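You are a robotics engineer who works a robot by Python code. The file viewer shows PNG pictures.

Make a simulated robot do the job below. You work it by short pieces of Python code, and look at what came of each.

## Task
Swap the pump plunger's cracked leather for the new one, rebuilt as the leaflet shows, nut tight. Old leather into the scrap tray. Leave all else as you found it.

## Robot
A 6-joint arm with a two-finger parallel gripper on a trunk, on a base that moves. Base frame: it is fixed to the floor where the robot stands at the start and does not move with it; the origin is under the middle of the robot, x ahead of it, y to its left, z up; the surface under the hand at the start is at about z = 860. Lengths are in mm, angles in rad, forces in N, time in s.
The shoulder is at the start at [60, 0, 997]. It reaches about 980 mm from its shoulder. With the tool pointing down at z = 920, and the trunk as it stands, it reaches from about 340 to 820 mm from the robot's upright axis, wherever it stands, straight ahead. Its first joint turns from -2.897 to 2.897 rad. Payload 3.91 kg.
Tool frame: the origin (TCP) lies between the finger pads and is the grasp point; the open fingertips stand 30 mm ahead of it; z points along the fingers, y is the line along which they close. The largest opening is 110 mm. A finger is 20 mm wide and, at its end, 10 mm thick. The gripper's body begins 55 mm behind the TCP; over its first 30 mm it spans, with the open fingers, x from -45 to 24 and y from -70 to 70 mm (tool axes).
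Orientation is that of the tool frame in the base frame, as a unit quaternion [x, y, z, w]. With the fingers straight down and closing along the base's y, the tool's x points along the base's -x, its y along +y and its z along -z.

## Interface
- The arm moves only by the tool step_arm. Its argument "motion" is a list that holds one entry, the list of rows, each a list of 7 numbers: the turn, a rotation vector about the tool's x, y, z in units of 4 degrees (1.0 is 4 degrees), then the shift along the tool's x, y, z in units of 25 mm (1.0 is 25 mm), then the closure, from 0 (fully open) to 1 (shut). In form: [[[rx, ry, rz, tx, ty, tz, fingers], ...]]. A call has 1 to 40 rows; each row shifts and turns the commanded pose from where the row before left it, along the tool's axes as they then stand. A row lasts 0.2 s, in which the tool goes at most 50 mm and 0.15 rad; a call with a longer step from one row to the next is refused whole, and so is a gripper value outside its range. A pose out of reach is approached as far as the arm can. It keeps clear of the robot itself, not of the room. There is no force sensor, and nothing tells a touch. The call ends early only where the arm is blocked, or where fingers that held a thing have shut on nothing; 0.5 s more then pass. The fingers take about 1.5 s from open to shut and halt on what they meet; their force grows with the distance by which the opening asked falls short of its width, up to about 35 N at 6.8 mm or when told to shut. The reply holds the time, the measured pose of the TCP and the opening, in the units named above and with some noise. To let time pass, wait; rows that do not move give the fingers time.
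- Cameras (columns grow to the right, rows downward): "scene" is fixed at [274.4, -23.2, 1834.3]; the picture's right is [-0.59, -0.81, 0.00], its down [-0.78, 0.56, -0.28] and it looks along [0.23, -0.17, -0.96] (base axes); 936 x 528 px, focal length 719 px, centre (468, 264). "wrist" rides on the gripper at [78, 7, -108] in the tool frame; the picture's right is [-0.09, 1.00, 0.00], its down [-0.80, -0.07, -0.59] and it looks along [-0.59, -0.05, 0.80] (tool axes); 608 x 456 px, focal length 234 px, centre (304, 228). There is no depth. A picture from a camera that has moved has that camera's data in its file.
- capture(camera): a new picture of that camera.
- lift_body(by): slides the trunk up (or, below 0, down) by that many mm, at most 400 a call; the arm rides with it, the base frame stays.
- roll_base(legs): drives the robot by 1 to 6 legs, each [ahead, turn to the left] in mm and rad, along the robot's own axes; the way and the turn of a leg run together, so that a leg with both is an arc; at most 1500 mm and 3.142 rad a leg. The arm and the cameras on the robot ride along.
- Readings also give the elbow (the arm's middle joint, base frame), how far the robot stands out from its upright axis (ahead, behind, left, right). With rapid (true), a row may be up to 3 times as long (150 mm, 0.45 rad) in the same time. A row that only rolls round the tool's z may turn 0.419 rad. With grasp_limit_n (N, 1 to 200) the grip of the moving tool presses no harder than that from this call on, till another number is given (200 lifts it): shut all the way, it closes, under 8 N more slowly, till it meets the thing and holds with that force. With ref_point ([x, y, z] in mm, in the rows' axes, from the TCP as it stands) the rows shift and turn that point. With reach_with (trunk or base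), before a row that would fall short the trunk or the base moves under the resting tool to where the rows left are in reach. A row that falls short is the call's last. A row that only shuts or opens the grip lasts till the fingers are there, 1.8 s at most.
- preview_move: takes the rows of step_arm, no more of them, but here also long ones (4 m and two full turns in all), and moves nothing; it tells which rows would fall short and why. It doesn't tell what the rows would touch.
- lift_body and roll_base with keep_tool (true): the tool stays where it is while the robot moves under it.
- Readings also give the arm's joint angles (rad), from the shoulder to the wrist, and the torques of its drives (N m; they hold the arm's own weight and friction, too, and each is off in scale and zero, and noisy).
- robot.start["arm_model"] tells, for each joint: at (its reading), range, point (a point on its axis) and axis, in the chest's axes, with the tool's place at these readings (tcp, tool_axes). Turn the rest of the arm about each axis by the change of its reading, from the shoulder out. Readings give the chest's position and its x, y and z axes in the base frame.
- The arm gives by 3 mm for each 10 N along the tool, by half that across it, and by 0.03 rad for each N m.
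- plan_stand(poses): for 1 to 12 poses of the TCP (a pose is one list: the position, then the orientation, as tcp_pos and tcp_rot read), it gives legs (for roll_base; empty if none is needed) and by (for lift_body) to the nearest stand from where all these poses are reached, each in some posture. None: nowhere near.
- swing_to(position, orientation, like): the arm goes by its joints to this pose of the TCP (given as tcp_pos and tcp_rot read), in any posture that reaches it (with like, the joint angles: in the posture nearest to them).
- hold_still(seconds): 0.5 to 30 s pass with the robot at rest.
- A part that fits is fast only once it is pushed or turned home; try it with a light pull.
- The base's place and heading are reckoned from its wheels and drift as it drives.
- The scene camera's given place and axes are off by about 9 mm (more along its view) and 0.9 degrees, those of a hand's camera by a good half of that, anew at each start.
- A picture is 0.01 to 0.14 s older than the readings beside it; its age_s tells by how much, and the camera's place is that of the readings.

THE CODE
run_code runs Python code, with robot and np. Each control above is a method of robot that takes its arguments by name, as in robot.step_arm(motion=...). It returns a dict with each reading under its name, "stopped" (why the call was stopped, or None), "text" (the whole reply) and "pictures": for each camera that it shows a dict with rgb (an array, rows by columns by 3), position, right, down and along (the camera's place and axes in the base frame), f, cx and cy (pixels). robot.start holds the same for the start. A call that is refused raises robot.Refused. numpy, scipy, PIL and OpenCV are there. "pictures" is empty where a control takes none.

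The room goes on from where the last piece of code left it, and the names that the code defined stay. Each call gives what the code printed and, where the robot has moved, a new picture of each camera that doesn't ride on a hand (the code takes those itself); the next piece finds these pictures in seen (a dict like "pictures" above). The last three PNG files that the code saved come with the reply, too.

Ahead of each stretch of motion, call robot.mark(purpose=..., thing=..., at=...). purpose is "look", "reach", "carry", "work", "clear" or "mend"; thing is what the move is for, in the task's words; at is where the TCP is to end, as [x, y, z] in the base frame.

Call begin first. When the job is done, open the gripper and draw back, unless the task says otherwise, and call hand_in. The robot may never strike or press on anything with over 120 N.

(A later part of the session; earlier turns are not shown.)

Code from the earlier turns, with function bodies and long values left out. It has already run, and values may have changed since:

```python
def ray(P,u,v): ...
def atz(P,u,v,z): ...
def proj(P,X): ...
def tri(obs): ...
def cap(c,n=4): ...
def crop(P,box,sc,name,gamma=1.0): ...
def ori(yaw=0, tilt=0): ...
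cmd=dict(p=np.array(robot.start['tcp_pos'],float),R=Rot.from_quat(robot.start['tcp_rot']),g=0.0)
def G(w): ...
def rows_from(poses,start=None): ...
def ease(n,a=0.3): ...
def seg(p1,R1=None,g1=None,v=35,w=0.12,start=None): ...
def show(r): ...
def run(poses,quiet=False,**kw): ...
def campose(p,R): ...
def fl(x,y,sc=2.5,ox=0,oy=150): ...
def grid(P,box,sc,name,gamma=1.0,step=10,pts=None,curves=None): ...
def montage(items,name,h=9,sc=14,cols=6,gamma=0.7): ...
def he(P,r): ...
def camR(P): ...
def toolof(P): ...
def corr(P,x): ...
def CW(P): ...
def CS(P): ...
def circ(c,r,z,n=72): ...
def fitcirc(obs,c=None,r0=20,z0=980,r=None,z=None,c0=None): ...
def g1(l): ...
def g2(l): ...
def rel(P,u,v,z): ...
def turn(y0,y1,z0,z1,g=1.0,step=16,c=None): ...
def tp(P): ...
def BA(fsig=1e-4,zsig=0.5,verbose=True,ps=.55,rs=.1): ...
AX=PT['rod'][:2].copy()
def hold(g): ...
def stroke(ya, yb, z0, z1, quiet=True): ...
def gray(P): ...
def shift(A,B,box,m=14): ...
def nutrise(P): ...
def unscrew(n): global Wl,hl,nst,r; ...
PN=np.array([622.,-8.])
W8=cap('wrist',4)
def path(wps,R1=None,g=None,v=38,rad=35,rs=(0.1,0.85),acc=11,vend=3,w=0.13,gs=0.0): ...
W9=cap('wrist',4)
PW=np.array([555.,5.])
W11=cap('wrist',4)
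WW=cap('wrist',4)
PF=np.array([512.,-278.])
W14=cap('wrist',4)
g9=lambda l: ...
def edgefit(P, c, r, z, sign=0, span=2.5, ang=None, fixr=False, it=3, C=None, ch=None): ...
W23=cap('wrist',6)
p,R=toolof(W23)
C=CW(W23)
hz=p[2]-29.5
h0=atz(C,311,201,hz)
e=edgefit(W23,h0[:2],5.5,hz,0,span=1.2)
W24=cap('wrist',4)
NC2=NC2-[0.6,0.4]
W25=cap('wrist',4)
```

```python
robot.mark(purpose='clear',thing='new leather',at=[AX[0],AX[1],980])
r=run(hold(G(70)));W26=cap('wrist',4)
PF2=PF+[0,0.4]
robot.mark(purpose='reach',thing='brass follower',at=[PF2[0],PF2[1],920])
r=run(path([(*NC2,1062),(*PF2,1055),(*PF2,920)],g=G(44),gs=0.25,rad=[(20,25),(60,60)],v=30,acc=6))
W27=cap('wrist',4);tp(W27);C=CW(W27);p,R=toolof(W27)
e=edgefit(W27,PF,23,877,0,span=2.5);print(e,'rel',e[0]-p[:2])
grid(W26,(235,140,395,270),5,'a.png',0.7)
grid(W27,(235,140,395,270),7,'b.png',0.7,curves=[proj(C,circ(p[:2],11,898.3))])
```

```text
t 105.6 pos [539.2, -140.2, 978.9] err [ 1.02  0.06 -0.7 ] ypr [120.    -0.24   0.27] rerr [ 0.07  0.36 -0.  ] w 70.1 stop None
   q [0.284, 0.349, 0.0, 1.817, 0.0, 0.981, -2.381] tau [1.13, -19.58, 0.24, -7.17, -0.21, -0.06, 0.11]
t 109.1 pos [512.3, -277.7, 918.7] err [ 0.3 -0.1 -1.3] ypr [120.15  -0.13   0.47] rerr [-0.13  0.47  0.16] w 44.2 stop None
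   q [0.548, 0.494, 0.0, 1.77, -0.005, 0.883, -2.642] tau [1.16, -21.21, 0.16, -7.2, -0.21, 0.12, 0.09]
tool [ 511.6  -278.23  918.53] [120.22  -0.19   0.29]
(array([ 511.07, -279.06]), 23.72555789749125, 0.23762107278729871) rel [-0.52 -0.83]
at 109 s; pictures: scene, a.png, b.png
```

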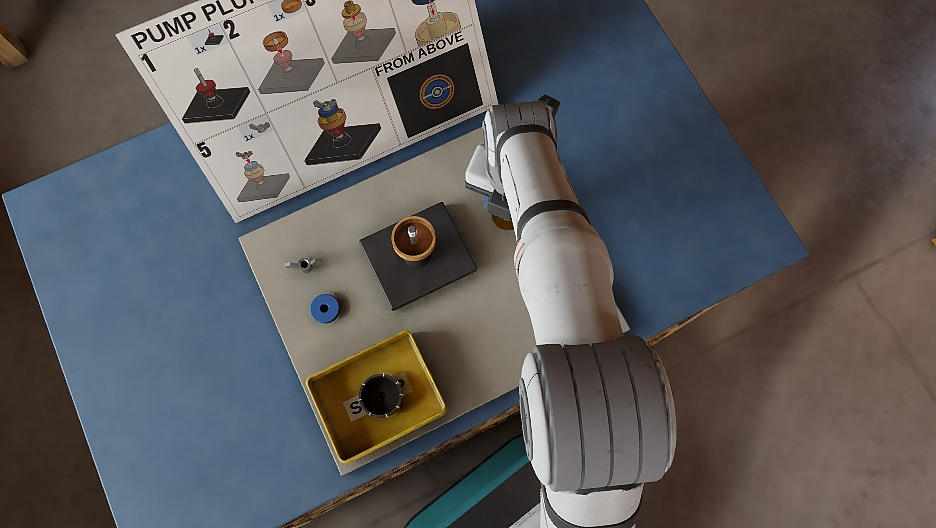

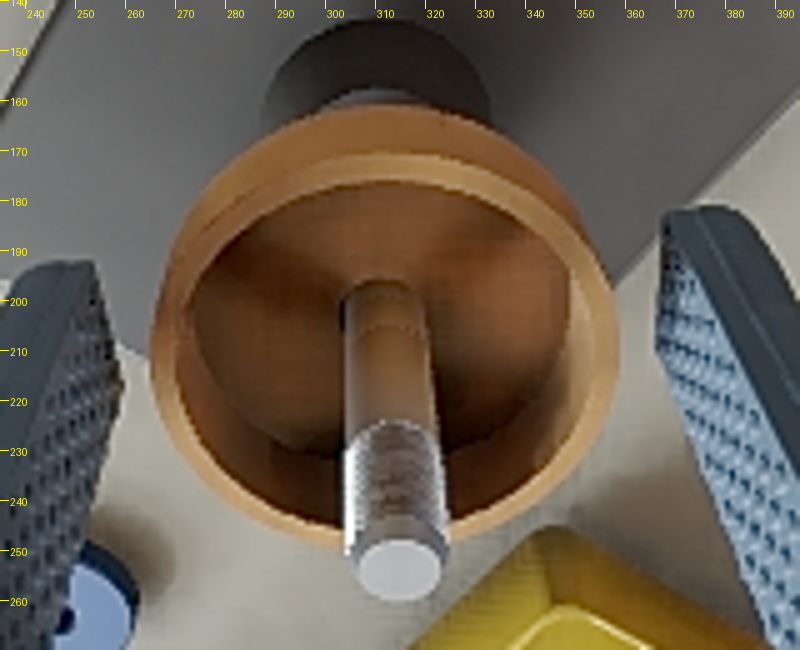

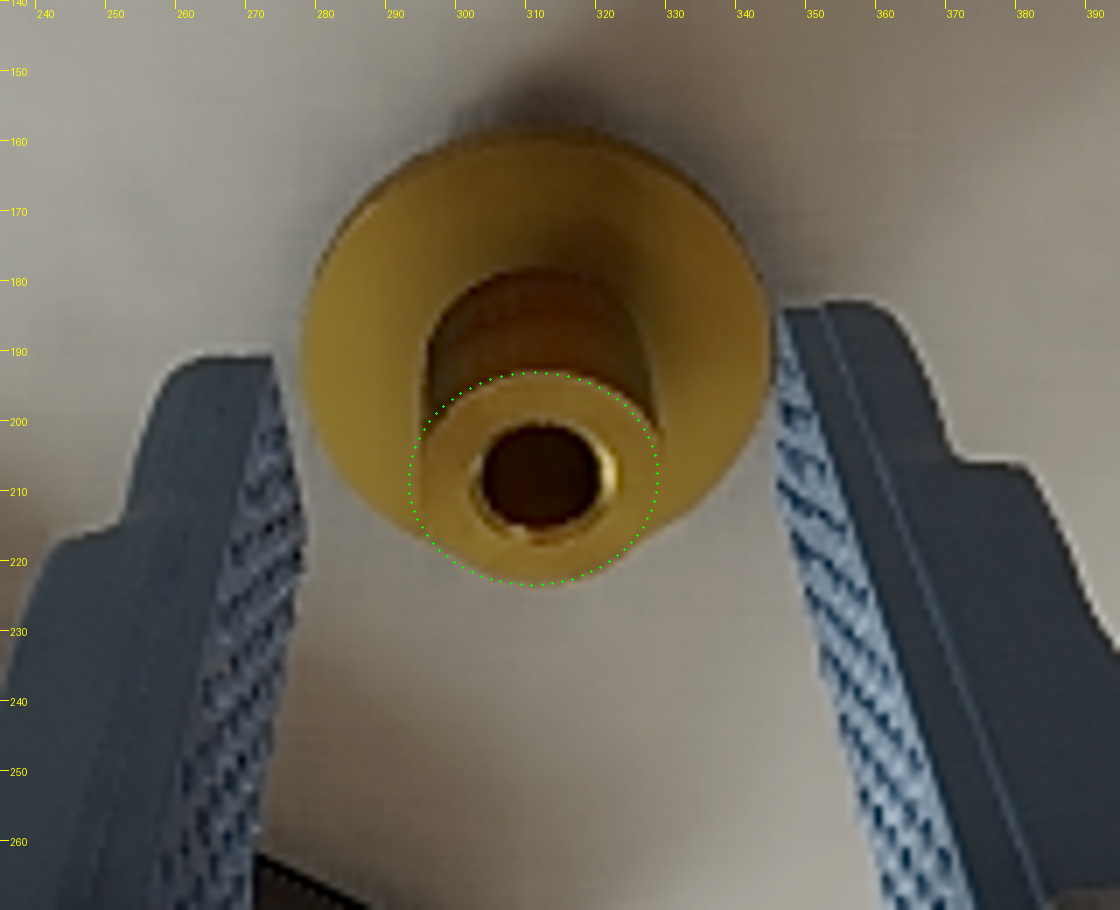

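```python
r=run(hold(1.0),grasp_limit_n=25)
robot.mark(purpose='carry',thing='brass follower',at=[AX[0],AX[1],997.5])
NC2=AX+[0.9,0.0]
if 18<r['grip_width']<24:
    r=run(path([(*PF2,1078),(*NC2,1078),(*NC2,1050)],rad=[(70,60),(25,14)],v=30,acc=6))
W28=cap('wrist',6);tp(W28);C=CW(W28);p,R=toolof(W28)
from scipy.ndimage import map_coordinates, gaussian_filter1d as gf
def refs(P):
    C=CW(P);p,R=toolof(P);a0=np.degrees(np.arctan2(*(C['position'][:2]-AX)[::-1]))
    return edgefit(P,AX,20,889.3,0,span=3,ang=a0+np.arange(-75,76,3.))
print('foot ref',refs(W23),'rod there (536.5,-140.45)');print('foot now',refs(W28))
print('cup rim',edgefit(W28,AX,28,965.3,0,span=1.5,ang=300+np.r_[-85:-55:2,55:85:2]),edgefit(W28,AX,24.8,965.3,0,span=1.5,ang=300+np.arange(-60,60,3)))
print('disc',edgefit(W28,p[:2],23.3,p[2]-41.5,0,span=1.5,ang=300+np.r_[-88:-55:2,55:88:2]),'hub',edgefit(W28,p[:2],11,p[2]-20.2,0,span=1.2))
grid(W28,(235,110,395,250),8,'b.png',0.7,curves=[proj(C,circ(AX,28,965.3)),proj(C,circ(AX,20,889.3)),proj(C,circ(p[:2],11,p[2]-20.2))])
```

```text
t 110.7 pos [512.9, -276.6, 918.4] err [ 0.9  1.  -1.6] ypr [120.15  -0.08   0.31] rerr [-0.08  0.31  0.16] w 21.2 stop None
   q [0.548, 0.494, 0.0, 1.77, -0.005, 0.883, -2.642] tau [0.79, -21.59, 0.19, -7.0, -0.18, -0.07, 0.11]
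t 113.9 pos [538.3, -139.6, 1048.9] err [ 0.52  0.56 -1.1 ] ypr [120.1   -0.16  -0.04] rerr [0.16 0.04 0.1 ] w 21.2 stop None
   q [0.284, 0.274, 0.0, 1.719, 0.002, 1.15, -2.382] tau [0.68, -18.13, 0.19, -8.59, -0.24, -0.06, 0.14]
tool [ 536.71 -139.77 1049.14] [120.21  -0.25   0.01]
foot ref (array([ 536.5 , -139.59]), 20.045257137470067, 0.09484960209556093) rod there (536.5,-140.45)
foot now (array([ 537.23, -140.19]), 19.403030063968064, 0.15652943105192207)
cup rim (array([ 537.71, -140.2 ]), 28.039568210855904, 0.10149479606239886) (array([ 537.5 , -140.04]), 24.876344312272067, 0.06162338701522607)
disc (array([ 536.62, -139.28]), 23.27908088020384, 0.11162379295639724) hub (array([ 536.31, -139.3 ]), 11.078358284326685, 0.10114786438840095)
at 114 s; pictures: scene, b.png
```

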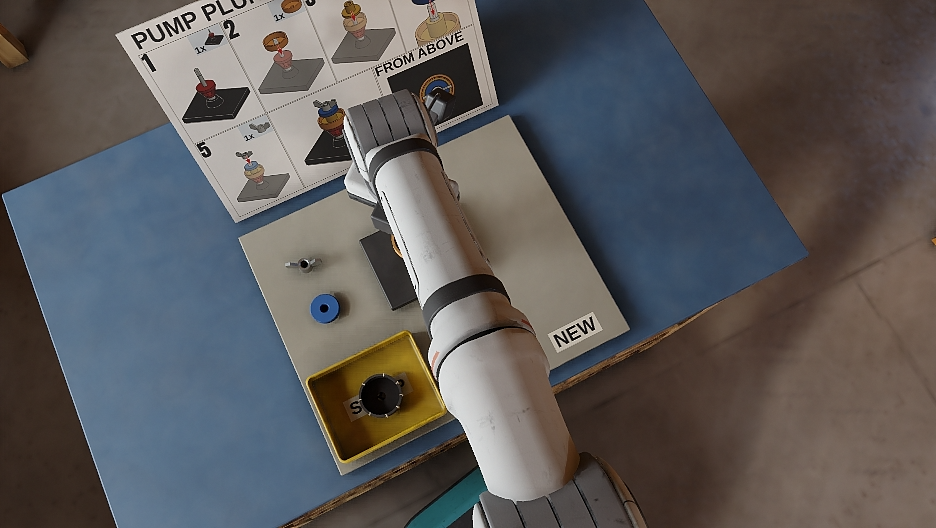

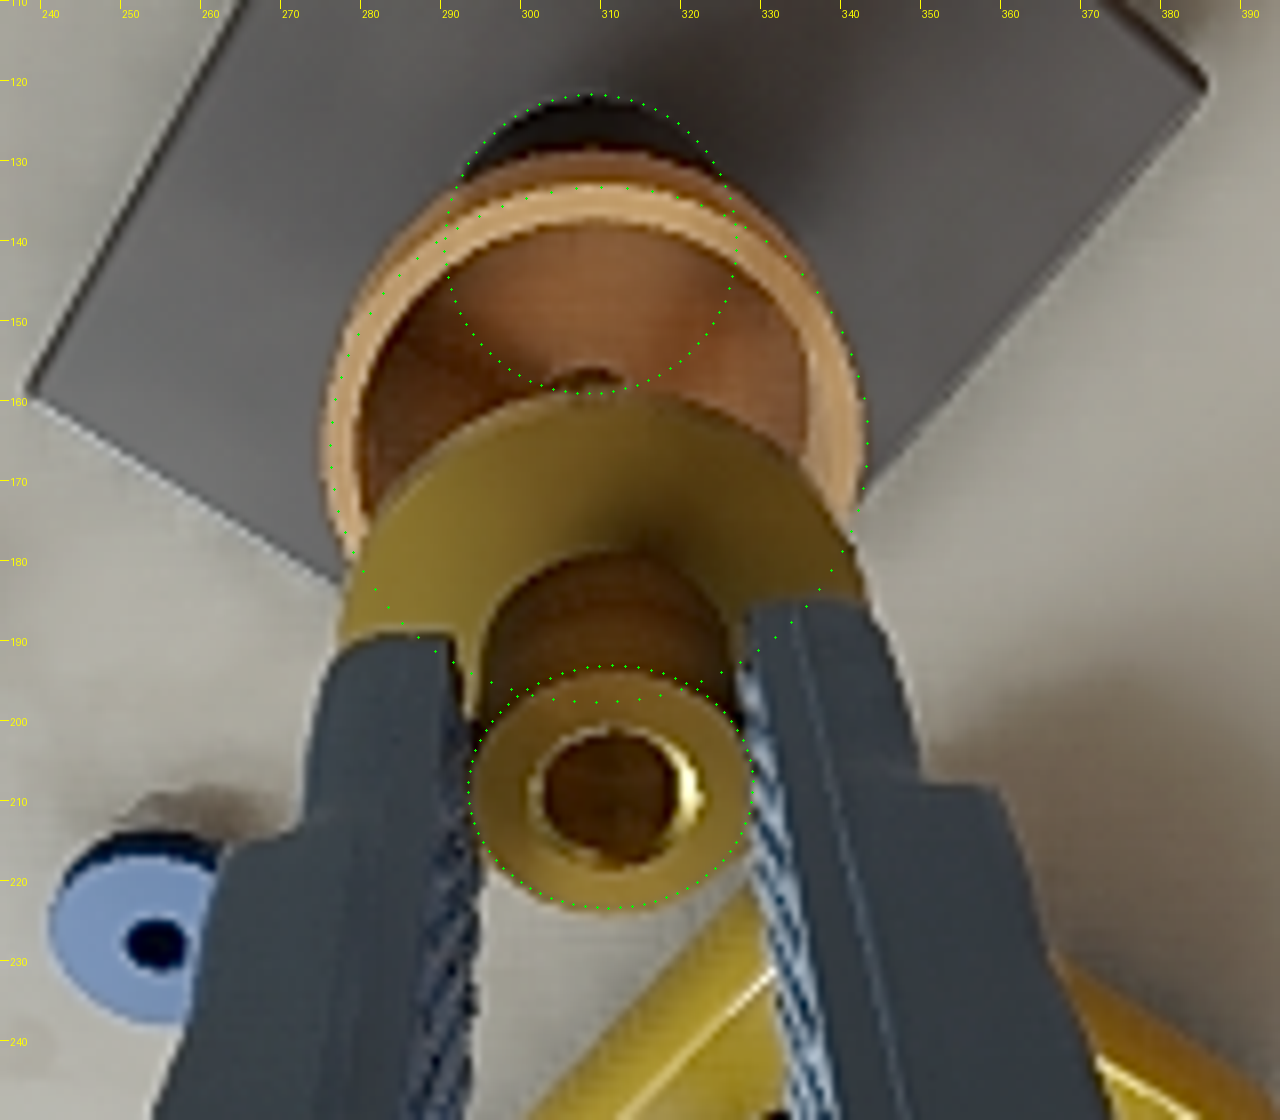

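```python
NC2=NC2+[0.4,-0.9]
r=run([(np.r_[NC2,z],cmd['R'],1.0) for z in (1048.8,1047,1044.5,1042,1039.5,1037)])
W29=cap('wrist',4);tp(W29);print(shift(W28,W29,(296,192,326,226)))
grid(W29,(235,110,395,250),7,'b.png',0.7)
```

```text
t 115.4 pos [538.4, -140.4, 1036.3] err [ 0.22  0.66 -0.7 ] ypr [120.25  -0.2    0.11] rerr [0.11 0.2  0.25] w 21.2 stop None
   q [0.286, 0.288, 0.0, 1.735, 0.002, 1.122, -2.384] tau [1.21, -18.63, 0.23, -8.25, -0.22, -0.08, 0.09]
tool [ 536.1  -141.   1037.46] [120.22  -0.26   0.06]
[-0.01 -0.11  0.99]
at 115 s; pictures: scene, b.png
```

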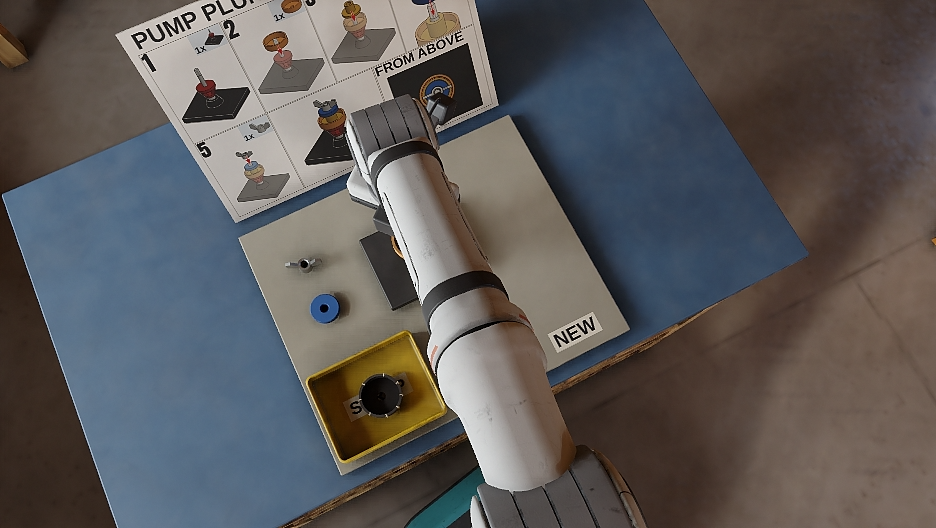

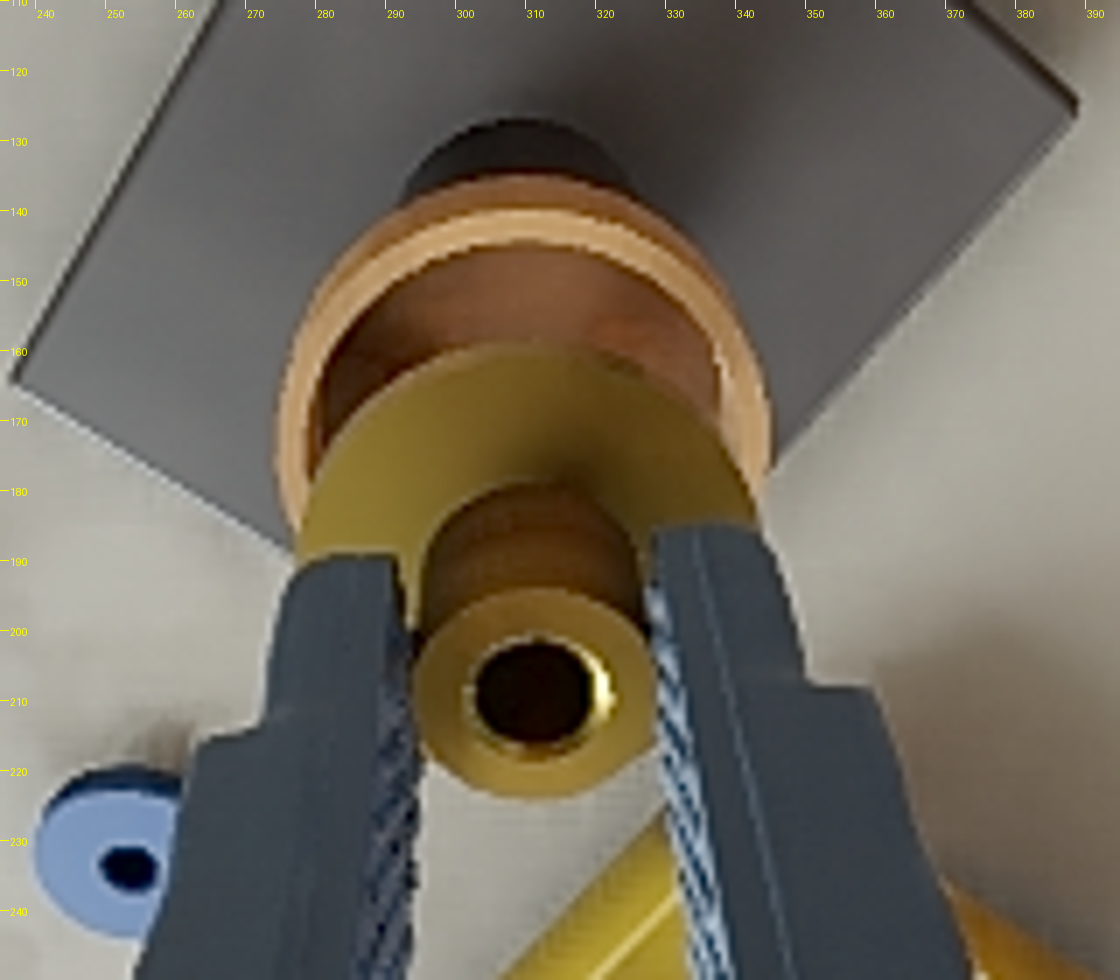

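```python
NC2=NC2+[-0.3,0.3]
r=run(path([(*NC2,996.3)],v=10,acc=3,vend=1.5))
W30=cap('wrist',4);tp(W30);print(shift(W28,W30,(296,174,326,196)))
grid(W30,(250,140,380,260),6,'a.png',0.6);grid(W14,(250,140,380,260),6,'b.png',0.6)
```

```text
t 117.0 pos [539.4, -140.1, 997.4] err [1.52 0.66 1.1 ] ypr [120.    -0.1    0.06] rerr [ 0.06  0.1  -0.  ] w 21.2 stop None
   q [0.284, 0.326, 0.0, 1.796, 0.0, 1.021, -2.381] tau [0.65, -15.72, 0.19, -6.06, -0.29, -0.25, 0.14]
tool [ 536.34 -140.41  997.51] [120.02  -0.15   0.01]
[-0.39 -0.15  0.9 ]
at 117 s; pictures: scene, a.png, b.png
```

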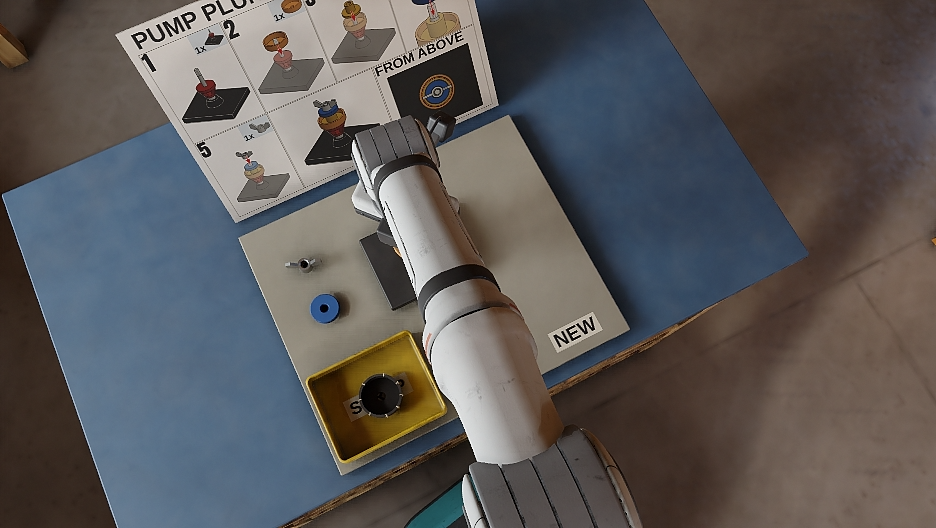

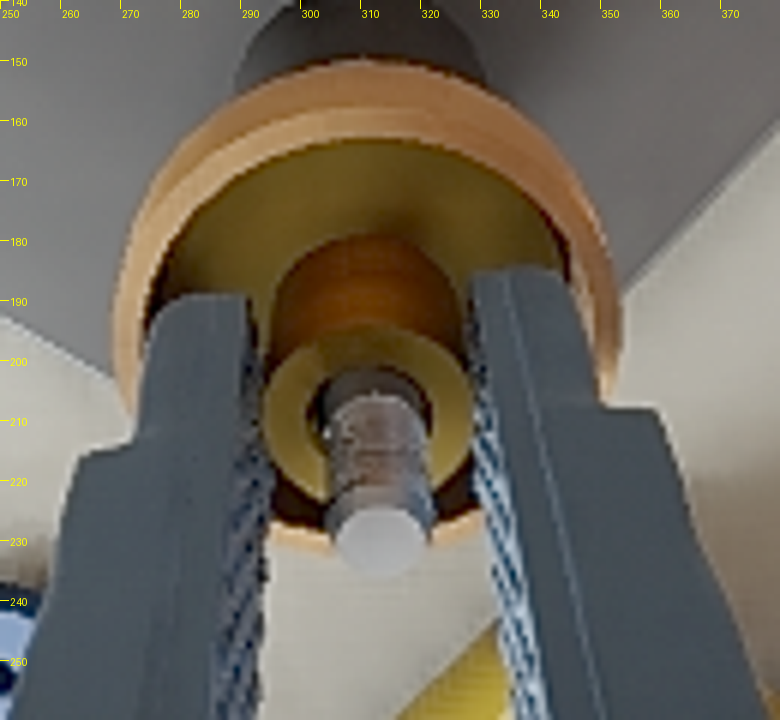

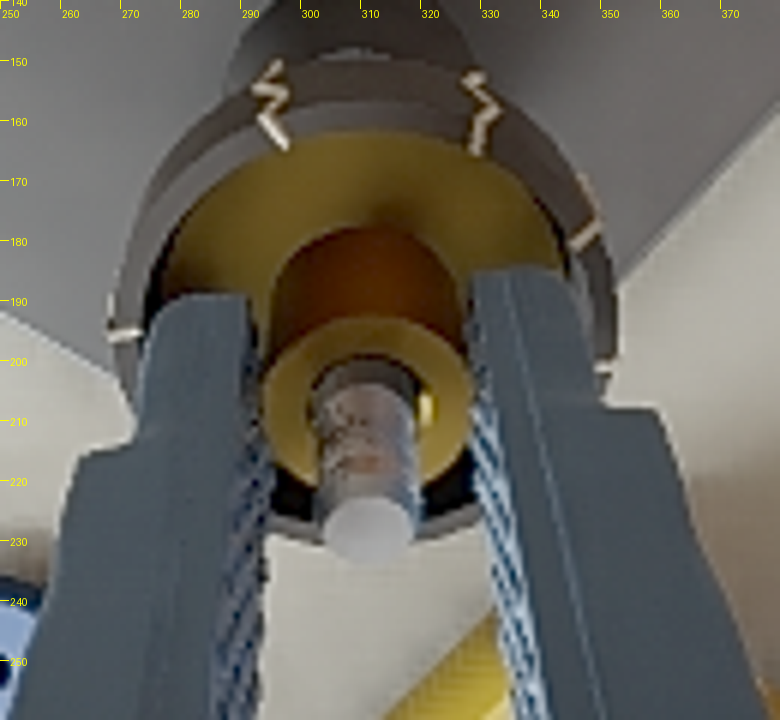

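```python
print(edgefit(WW,PW,20,880.5,0,span=2,ang=330+np.arange(70,290,4)),edgefit(W28,PW,20,880.5,0,span=3,ang=np.arange(10,190,4)))
robot.mark(purpose='clear',thing='brass follower',at=[AX[0],AX[1],998])
r=run([(np.r_[NC2,998],cmd['R'],G(34)),(np.r_[NC2,998],cmd['R'],G(34))])
PW2=PW+[0,0]
robot.mark(purpose='reach',thing='blue washer',at=[PW2[0],PW2[1],905.3])
if r['grip_width']>28:
    r=run(path([(*NC2,1062),(*PW2,1055),(*PW2,905.3)],R1=ori(150),rs=(0.15,0.75),g=G(60),gs=0.05,rad=[(20,25),(60,60)],v=30,acc=6))
W31=cap('wrist',4);tp(W31);C=CW(W31);p,R=toolof(W31)
e=edgefit(W31,PW,20,880.5,0,span=2.5,ang=330+np.arange(70,290,4));print(e,'rel',e[0]-p[:2])
grid(W31,(235,140,395,270),7,'b.png',0.7,curves=[proj(C,circ(p[:2],20,880.5))])
```

```text
(array([553.21,   5.16]), 19.47389386527483, 0.22722349442234702) (array([555.23,   6.35]), 18.044927279187196, 0.29936379434843374)
t 117.7 pos [538.0, -139.2, 996.3] err [ 0.12  1.56 -1.7 ] ypr [120.    -0.04   0.16] rerr [-0.04  0.16 -0.  ] w 34.4 stop None
   q [0.283, 0.323, 0.0, 1.799, -0.002, 1.021, -2.379] tau [1.56, -18.55, 0.17, -7.52, -0.14, 0.05, 0.06]
t 121.4 pos [553.6, 4.0, 905.1] err [-1.4 -1.  -0.2] ypr [150.09  -0.11   0.03] rerr [0.03 0.11 0.09] w 60.4 stop None
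   q [-0.01, 0.44, 0.0, 1.911, 0.0, 0.792, -2.608] tau [0.75, -20.52, 0.28, -6.44, -0.24, 0.01, 0.15]
tool [552.5    4.64 904.07] [149.97  -0.19  -0.06]
(array([553.54,   4.75]), 19.067324079096743, 0.1454128008480957) rel [1.04 0.11]
at 121 s; pictures: scene, b.png
```

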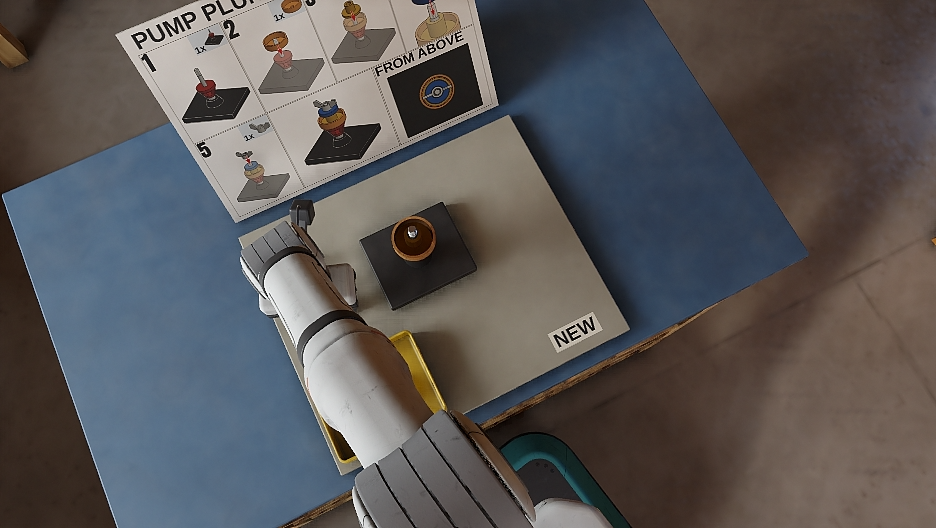

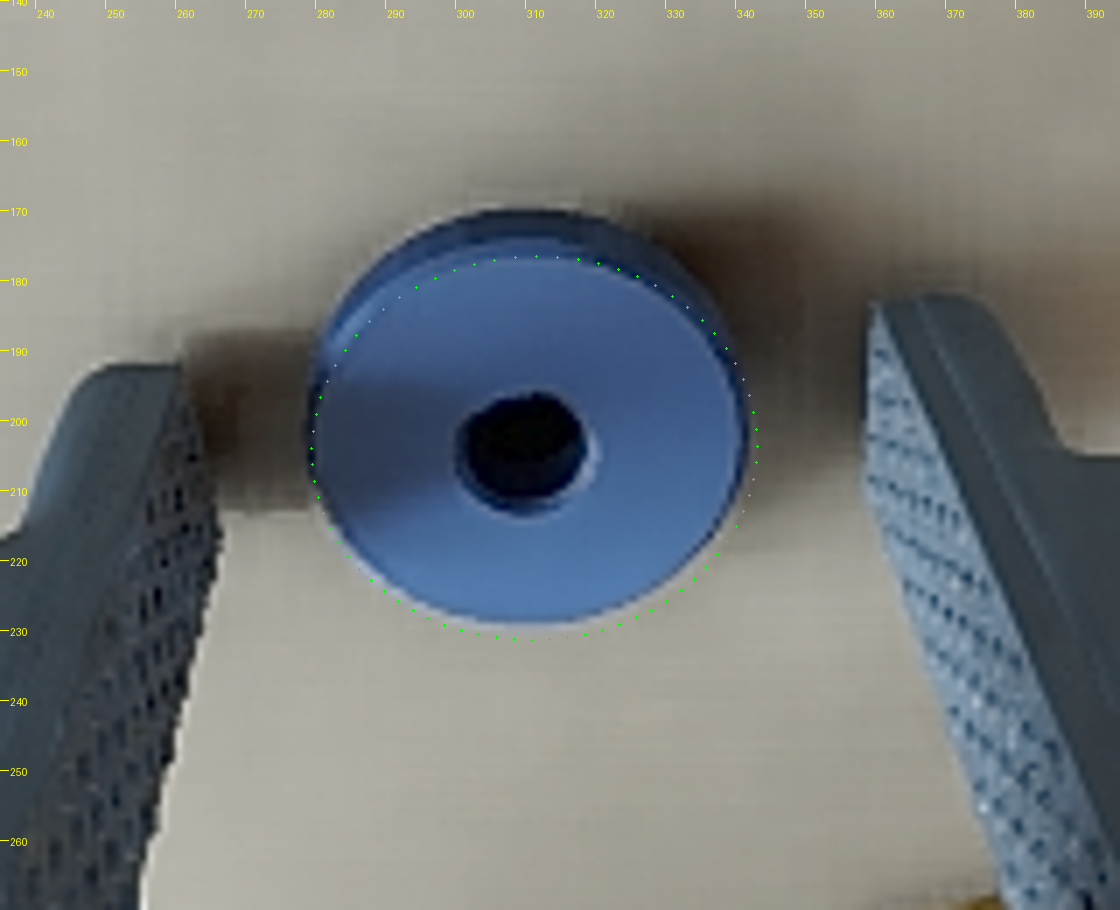

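```python
PW2=PW+[1.3,-0.2]
r=run([(np.r_[PW2,905],cmd['R'],cmd['g']),(np.r_[PW2,905],cmd['R'],1.0)],grasp_limit_n=22)
robot.mark(purpose='carry',thing='blue washer',at=[AX[0],AX[1],1009])
NC2=AX+[0.9,-0.3]
if 34<r['grip_width']<42:
    r=run(path([(*PW2,1064),(*NC2,1064),(*NC2,1035.5)],rad=[(70,60),(25,14)],v=30,acc=6))
W32=cap('wrist',6);tp(W32);C=CW(W32);p,R=toolof(W32)
print('cup rim',edgefit(W32,AX,28,965.3,0,span=2,ang=330+np.r_[-100:-60:2,60:100:2]),edgefit(W32,AX,24.8,965.3,0,span=2,ang=330+np.arange(-90,90,3)))
print('washer',edgefit(W32,p[:2],19.8,p[2]-23.7,0,span=1.5,ang=330+np.r_[-70:-55:2,55:70:2,120:240:3]))
grid(W32,(235,110,395,250),8,'b.png',0.7,curves=[proj(C,circ(AX,28,965.3)),proj(C,circ(AX,4,999,24)),proj(C,circ(p[:2],20,p[2]-23.7))])
```

```text
t 123.1 pos [555.5, 5.1, 903.4] err [-0.8  0.3 -1.6] ypr [150.09  -0.19   0.17] rerr [-0.05  0.25  0.09] w 36.2 stop None
   q [-0.01, 0.445, 0.0, 1.904, 0.0, 0.796, -2.608] tau [0.49, -20.24, 0.21, -6.74, -0.27, 0.11, 0.15]
t 126.5 pos [538.2, -139.8, 1034.4] err [ 0.42  0.66 -1.1 ] ypr [150.09  -0.19   0.17] rerr [-0.05  0.25  0.09] w 36.2 stop None
   q [0.283, 0.29, 0.0, 1.737, -0.002, 1.117, -2.901] tau [0.51, -19.02, 0.17, -7.97, -0.21, 0.07, 0.17]
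tool [ 537.58 -140.57 1035.08] [150.09  -0.35   0.02]
cup rim (array([ 537.18, -140.39]), 27.974642988611958, 0.12354188895356799) (array([ 537.17, -140.46]), 24.752791323088186, 0.05646531756245743)
washer (array([ 537.41, -140.19]), 20.259273811045233, 0.13570981936281257)
at 126 s; pictures: scene, b.png
```

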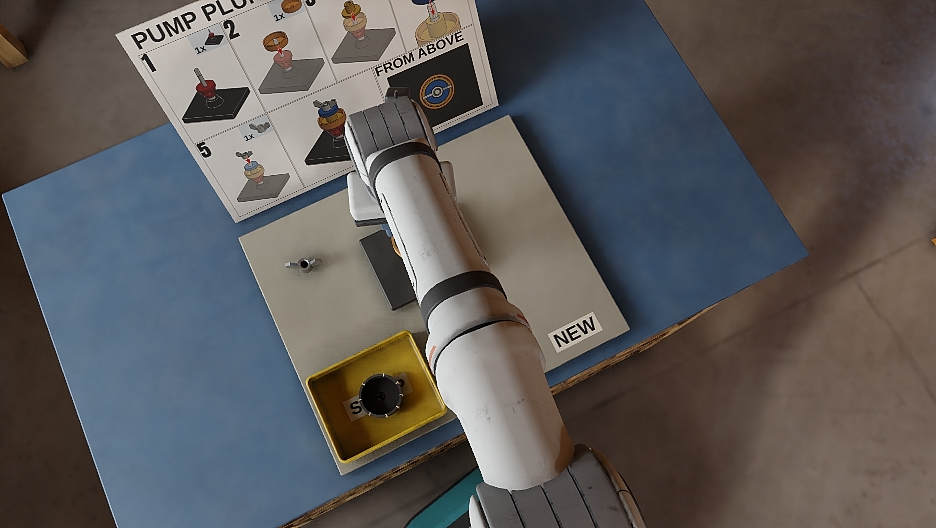

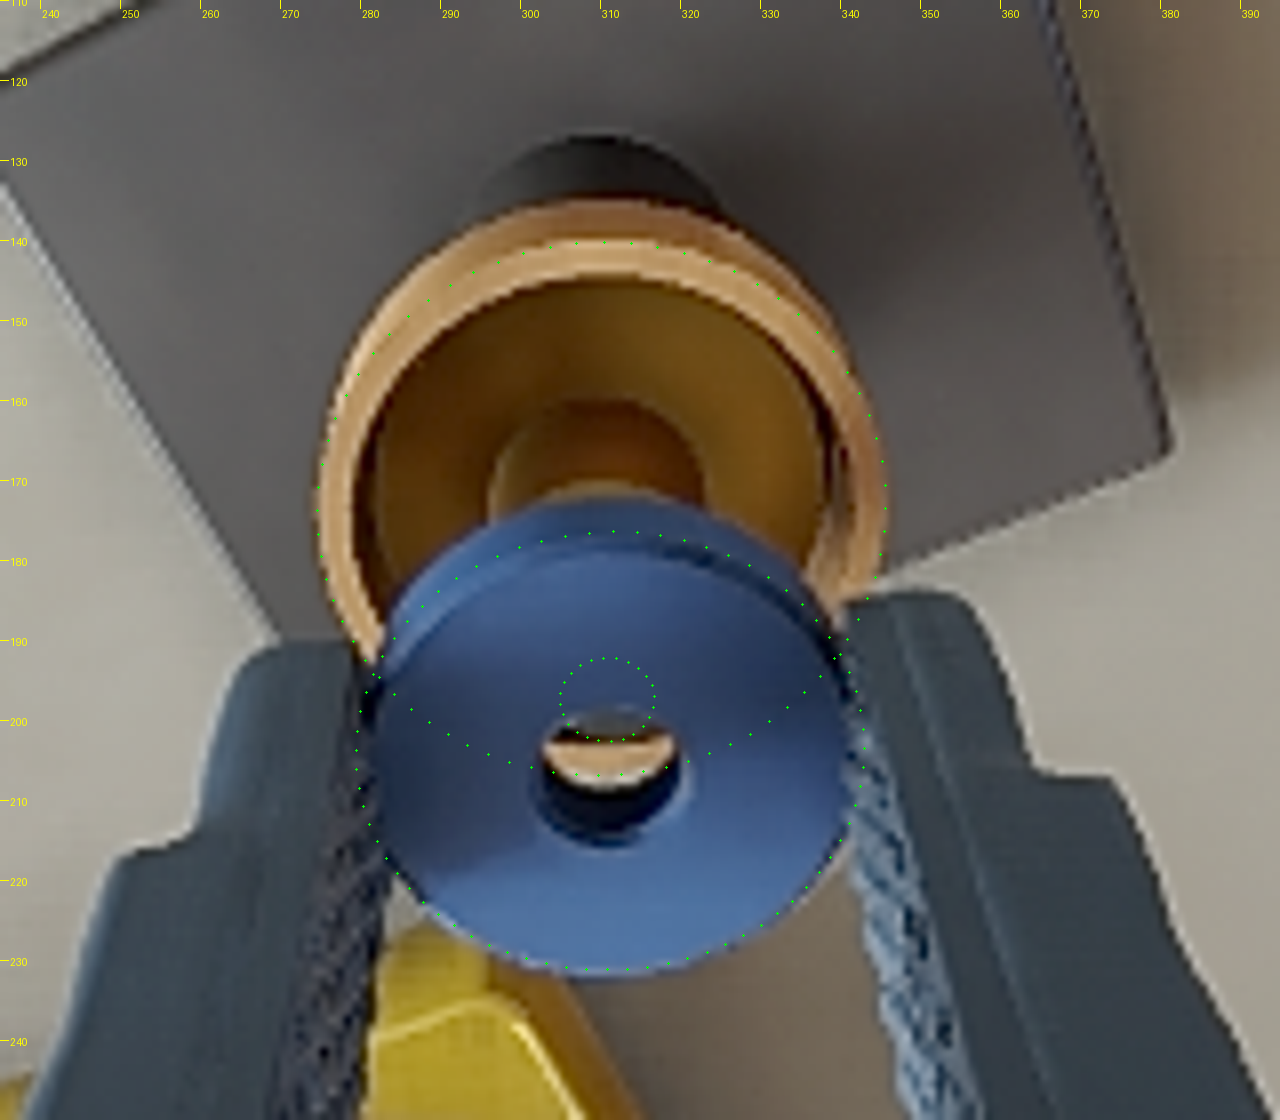

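```python
NC2=NC2+[-0.3,0.0]
r=run([(np.r_[NC2,z],cmd['R'],1.0) for z in (1034,1031.5,1029,1026,1023)])
W33=cap('wrist',2);s=shift(W32,W33,(284,218,338,236));print(s)
if r['joint torques'][1]<-16.5 and r['tcp_pos'][2]<1025:
    r=run(path([(*NC2,1007.6)],v=7,acc=3,vend=1.5))
W33=cap('wrist',4);tp(W33)
grid(W33,(250,140,380,260),6,'a.png',0.6);grid(W11,(250,140,380,260),6,'b.png',0.6)
```

```text
t 127.9 pos [537.3, -139.3, 1021.6] err [-0.18  1.16 -1.4 ] ypr [150.09  -0.08   0.14] rerr [-0.08  0.14  0.09] w 36.2 stop None
   q [0.284, 0.298, 0.0, 1.765, 0.0, 1.082, -2.902] tau [0.63, -19.0, 0.17, -7.65, -0.3, 0.13, 0.15]
[-0.89 -0.03  0.65]
t 128.8 pos [537.8, -139.9, 1010.1] err [0.32 0.56 2.5 ] ypr [150.09  -0.08   0.14] rerr [-0.08  0.14  0.09] w 36.2 stop None
   q [0.284, 0.312, 0.0, 1.782, -0.002, 1.051, -2.901] tau [0.74, -14.61, 0.28, -5.33, -0.25, 0.0, 0.17]
tool [ 536.1  -138.72 1009.99] [149.99  -0.22   0.1 ]
at 129 s; pictures: scene, a.png, b.png
```

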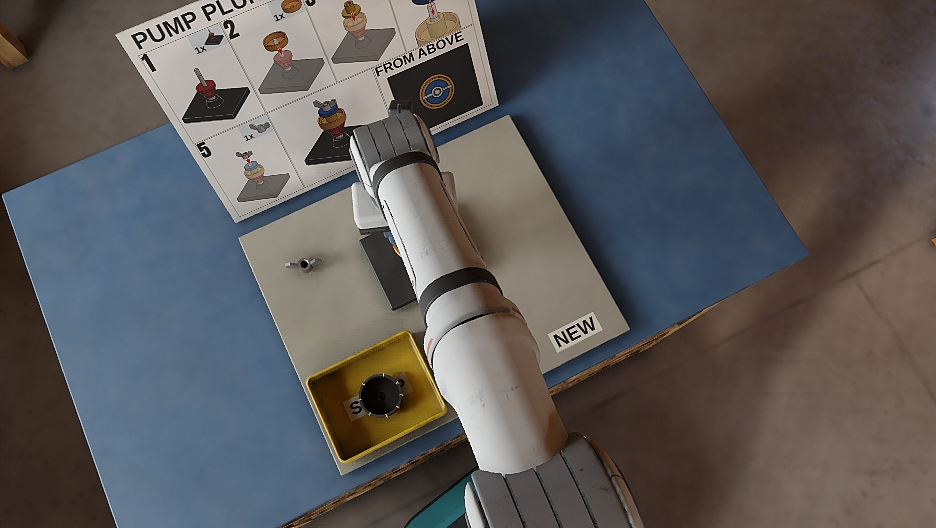

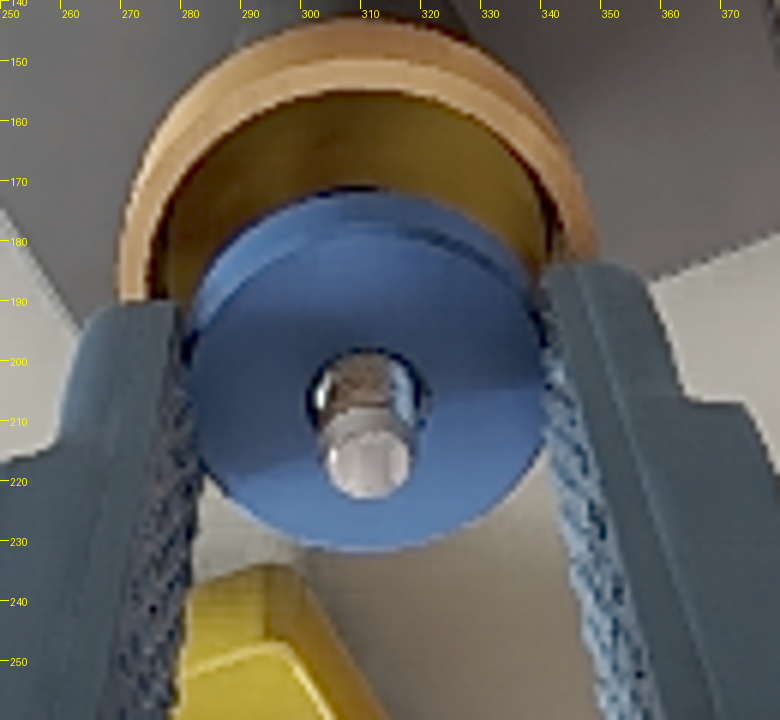

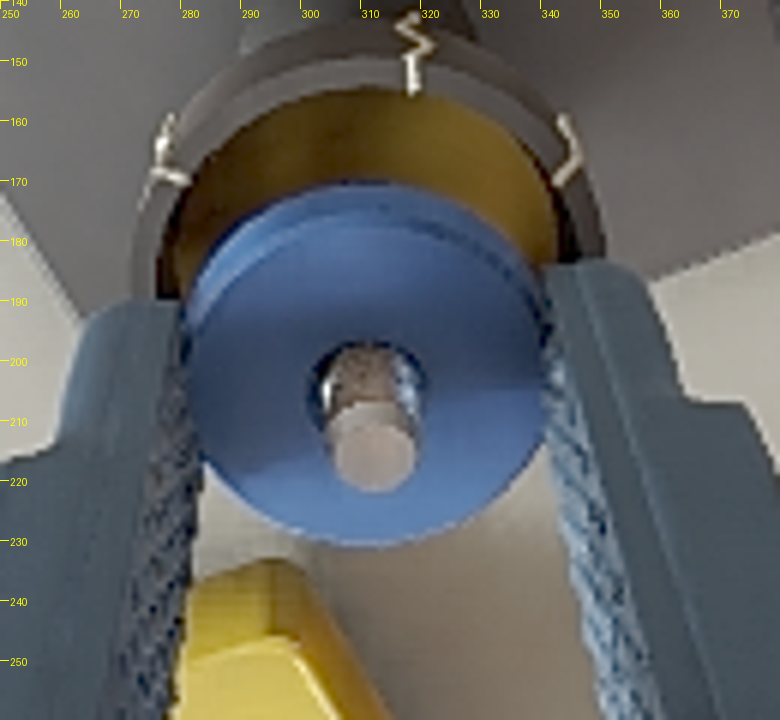

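```python
robot.mark(purpose='clear',thing='blue washer',at=[AX[0],AX[1],1010])
r=run([(np.r_[NC2,1009.5],cmd['R'],G(54)),(np.r_[NC2,1009.5],cmd['R'],G(54))]);W34=cap('wrist',4)
PN2=PN+[0.9,0.2]
robot.mark(purpose='reach',thing='wing nut',at=[PN2[0],PN2[1],906.3])
if r['grip_width']>45:
    r=run(path([(*NC2,1062),(*PN2,1055),(*PN2,906.3)],g=G(66),gs=0.05,rad=[(20,25),(60,60)],v=30,acc=6))
W35=cap('wrist',4);tp(W35);C=CW(W35);p,R=toolof(W35)
print(shift(W9,W35,(280,190,345,224)))
e=edgefit(W35,PN,9,886,0,span=2);print(e,'rel',e[0]-p[:2])
grid(W34,(250,140,380,260),6,'a.png',0.6)
grid(W35,(235,140,395,270),7,'b.png',0.7,curves=[proj(C,circ(p[:2],9,886)),proj(C,[p+R.apply([0,y,p[2]-896]) for y in range(-24,25,2)])])
```

```text
t 129.5 pos [537.7, -139.8, 1009.6] err [0.22 0.66 0.1 ] ypr [150.09  -0.08   0.14] rerr [-0.08  0.14  0.09] w 54.1 stop None
   q [0.283, 0.311, 0.0, 1.782, -0.002, 1.051, -2.901] tau [1.16, -18.89, 0.16, -7.71, -0.19, 0.04, 0.1]
t 132.9 pos [621.8, -6.5, 905.4] err [-1.1  1.3 -0.9] ypr [150.09  -0.08   0.14] rerr [-0.08  0.14  0.09] w 66.1 stop None
   q [0.012, 0.576, 0.0, 1.667, 0.0, 0.901, -2.63] tau [1.28, -24.04, 0.28, -6.89, -0.19, -0.04, 0.07]
tool [620.17  -7.52 905.65] [150.    -0.33   0.03]
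[ 0.25 -1.83  0.97]
(array([620.69,  -8.19]), 8.955687349746523, 0.09608167440072624) rel [ 0.52 -0.67]
at 133 s; pictures: scene, a.png, b.png
```

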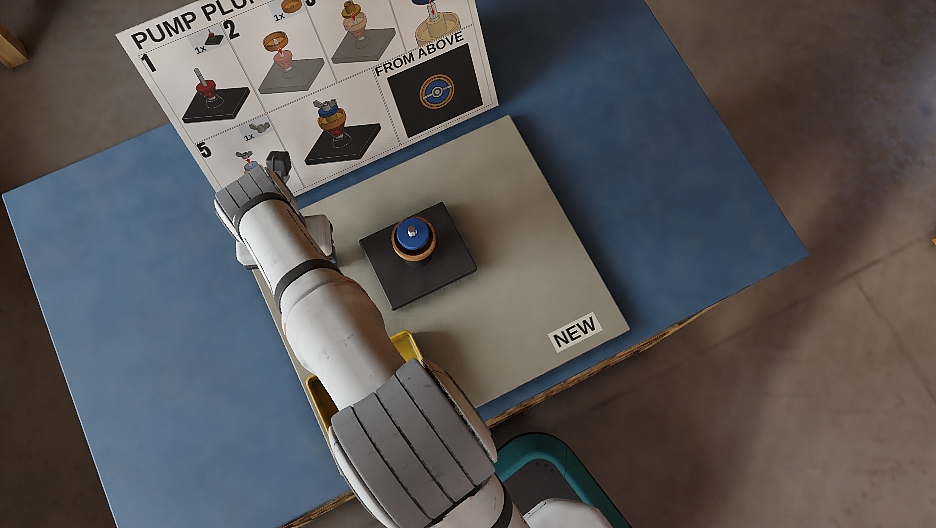

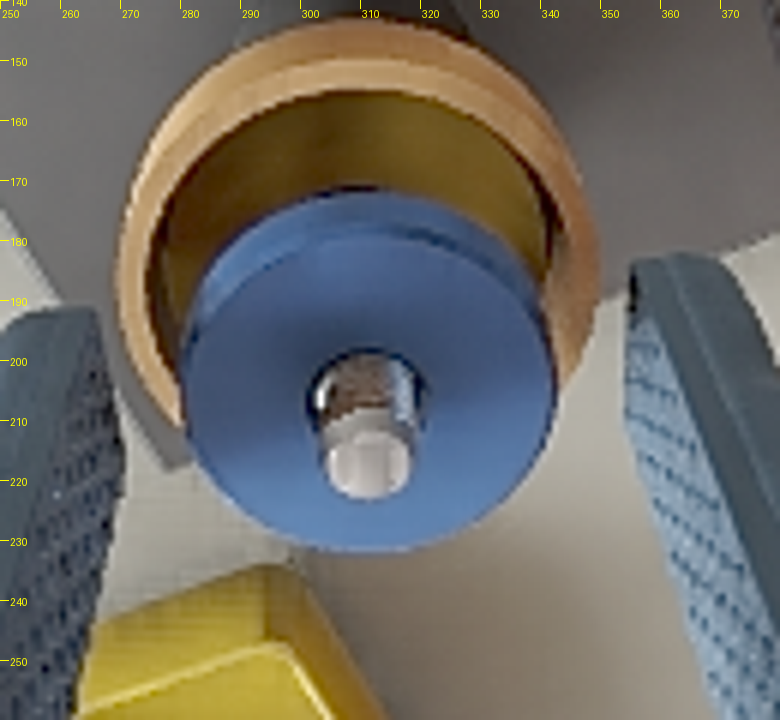

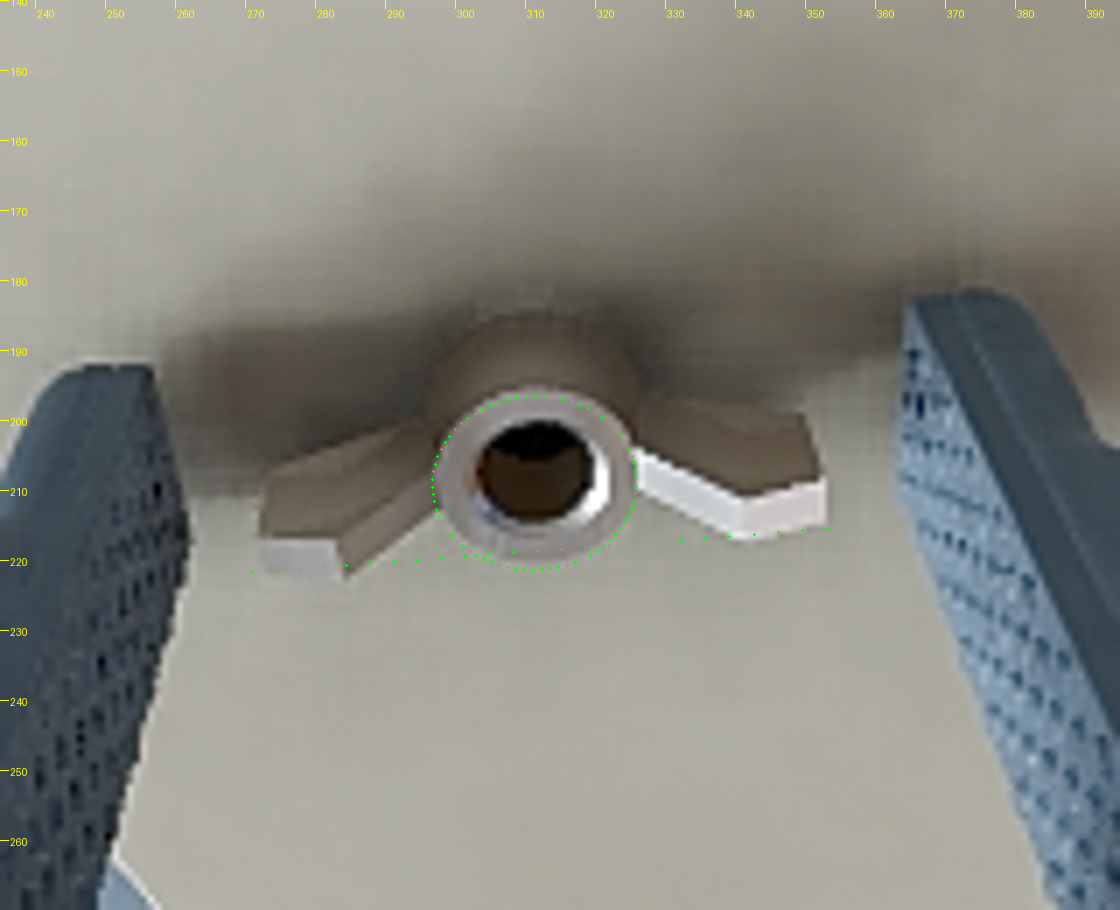

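```python
PN2=PN2+[0.6,-0.6]
r=run([(np.r_[PN2,906],cmd['R'],cmd['g']),(np.r_[PN2,906],cmd['R'],1.0)],grasp_limit_n=200)
robot.mark(purpose='carry',thing='wing nut',at=[AX[0],AX[1],1025])
NC2=AX+[0.5,-0.4]
if 44<r['grip_width']<50:
    r=run(path([(*PN2,1064),(*NC2,1064),(*NC2,1037)],rad=[(70,60),(25,14)],v=30,acc=6))
W36=cap('wrist',6);tp(W36);C=CW(W36);p,R=toolof(W36)
print('nut vs W8',shift(W8,W36,(296,190,345,224)))
for P in (W34,W36):
  print('cup rim',edgefit(P,AX,24.8,965.3,0,span=2,ang=330+np.arange(-90,90,3)),'washer',edgefit(P,AX,20,986,0,span=1.5,ang=330+np.r_[-125:-60:3,60:125:3]))
print('rod in W34',edgefit(W34,AX,4,999,0,span=1,ang=330+np.arange(80,280,5),fixr=True))
print('nut',edgefit(W36,p[:2],9,p[2]-19.2,0,span=1.0))
grid(W36,(250,130,380,250),8,'b.png',0.7,curves=[proj(C,circ(AX,28,965.3)),proj(C,circ(AX,5,986.5,24)),proj(C,circ(p[:2],9,p[2]-19.2))])
```

```text
t 134.2 pos [622.9, -7.7, 906.0] err [-0.6  0.7  0. ] ypr [149.98  -0.08   0.14] rerr [-0.08  0.14 -0.02] w 46.6 stop None
   q [0.014, 0.579, 0.0, 1.662, -0.002, 0.904, -2.63] tau [0.95, -23.16, 0.16, -7.11, -0.2, -0.07, 0.11]
t 137.6 pos [536.5, -139.7, 1035.4] err [-0.88  0.86 -1.6 ] ypr [149.98  -0.08   0.14] rerr [-0.08  0.14 -0.02] w 46.6 stop None
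   q [0.284, 0.284, 0.0, 1.742, -0.002, 1.119, -2.902] tau [0.91, -18.53, 0.23, -8.07, -0.17, 0.03, 0.13]
tool [ 535.09 -139.16 1037.14] [150.1   -0.4    0.03]
nut vs W8 [-0.17  0.06  0.96]
cup rim (array([ 536.97, -138.63]), 24.86603589861041, 0.09428650078585576) washer (array([ 535.92, -138.75]), 20.015250002762638, 0.11855682249011856)
cup rim (array([ 536.88, -138.41]), 24.79292385410588, 0.09796865076588546) washer (array([ 535.62, -138.23]), 20.24839047733178, 0.08860265321629157)
rod in W34 (array([ 536.2 , -138.59]), 4.0, 0.10333423923226448)
nut (array([ 534.67, -139.02]), 8.956655690956781, 0.137114148183608)
at 138 s; pictures: scene, b.png
```

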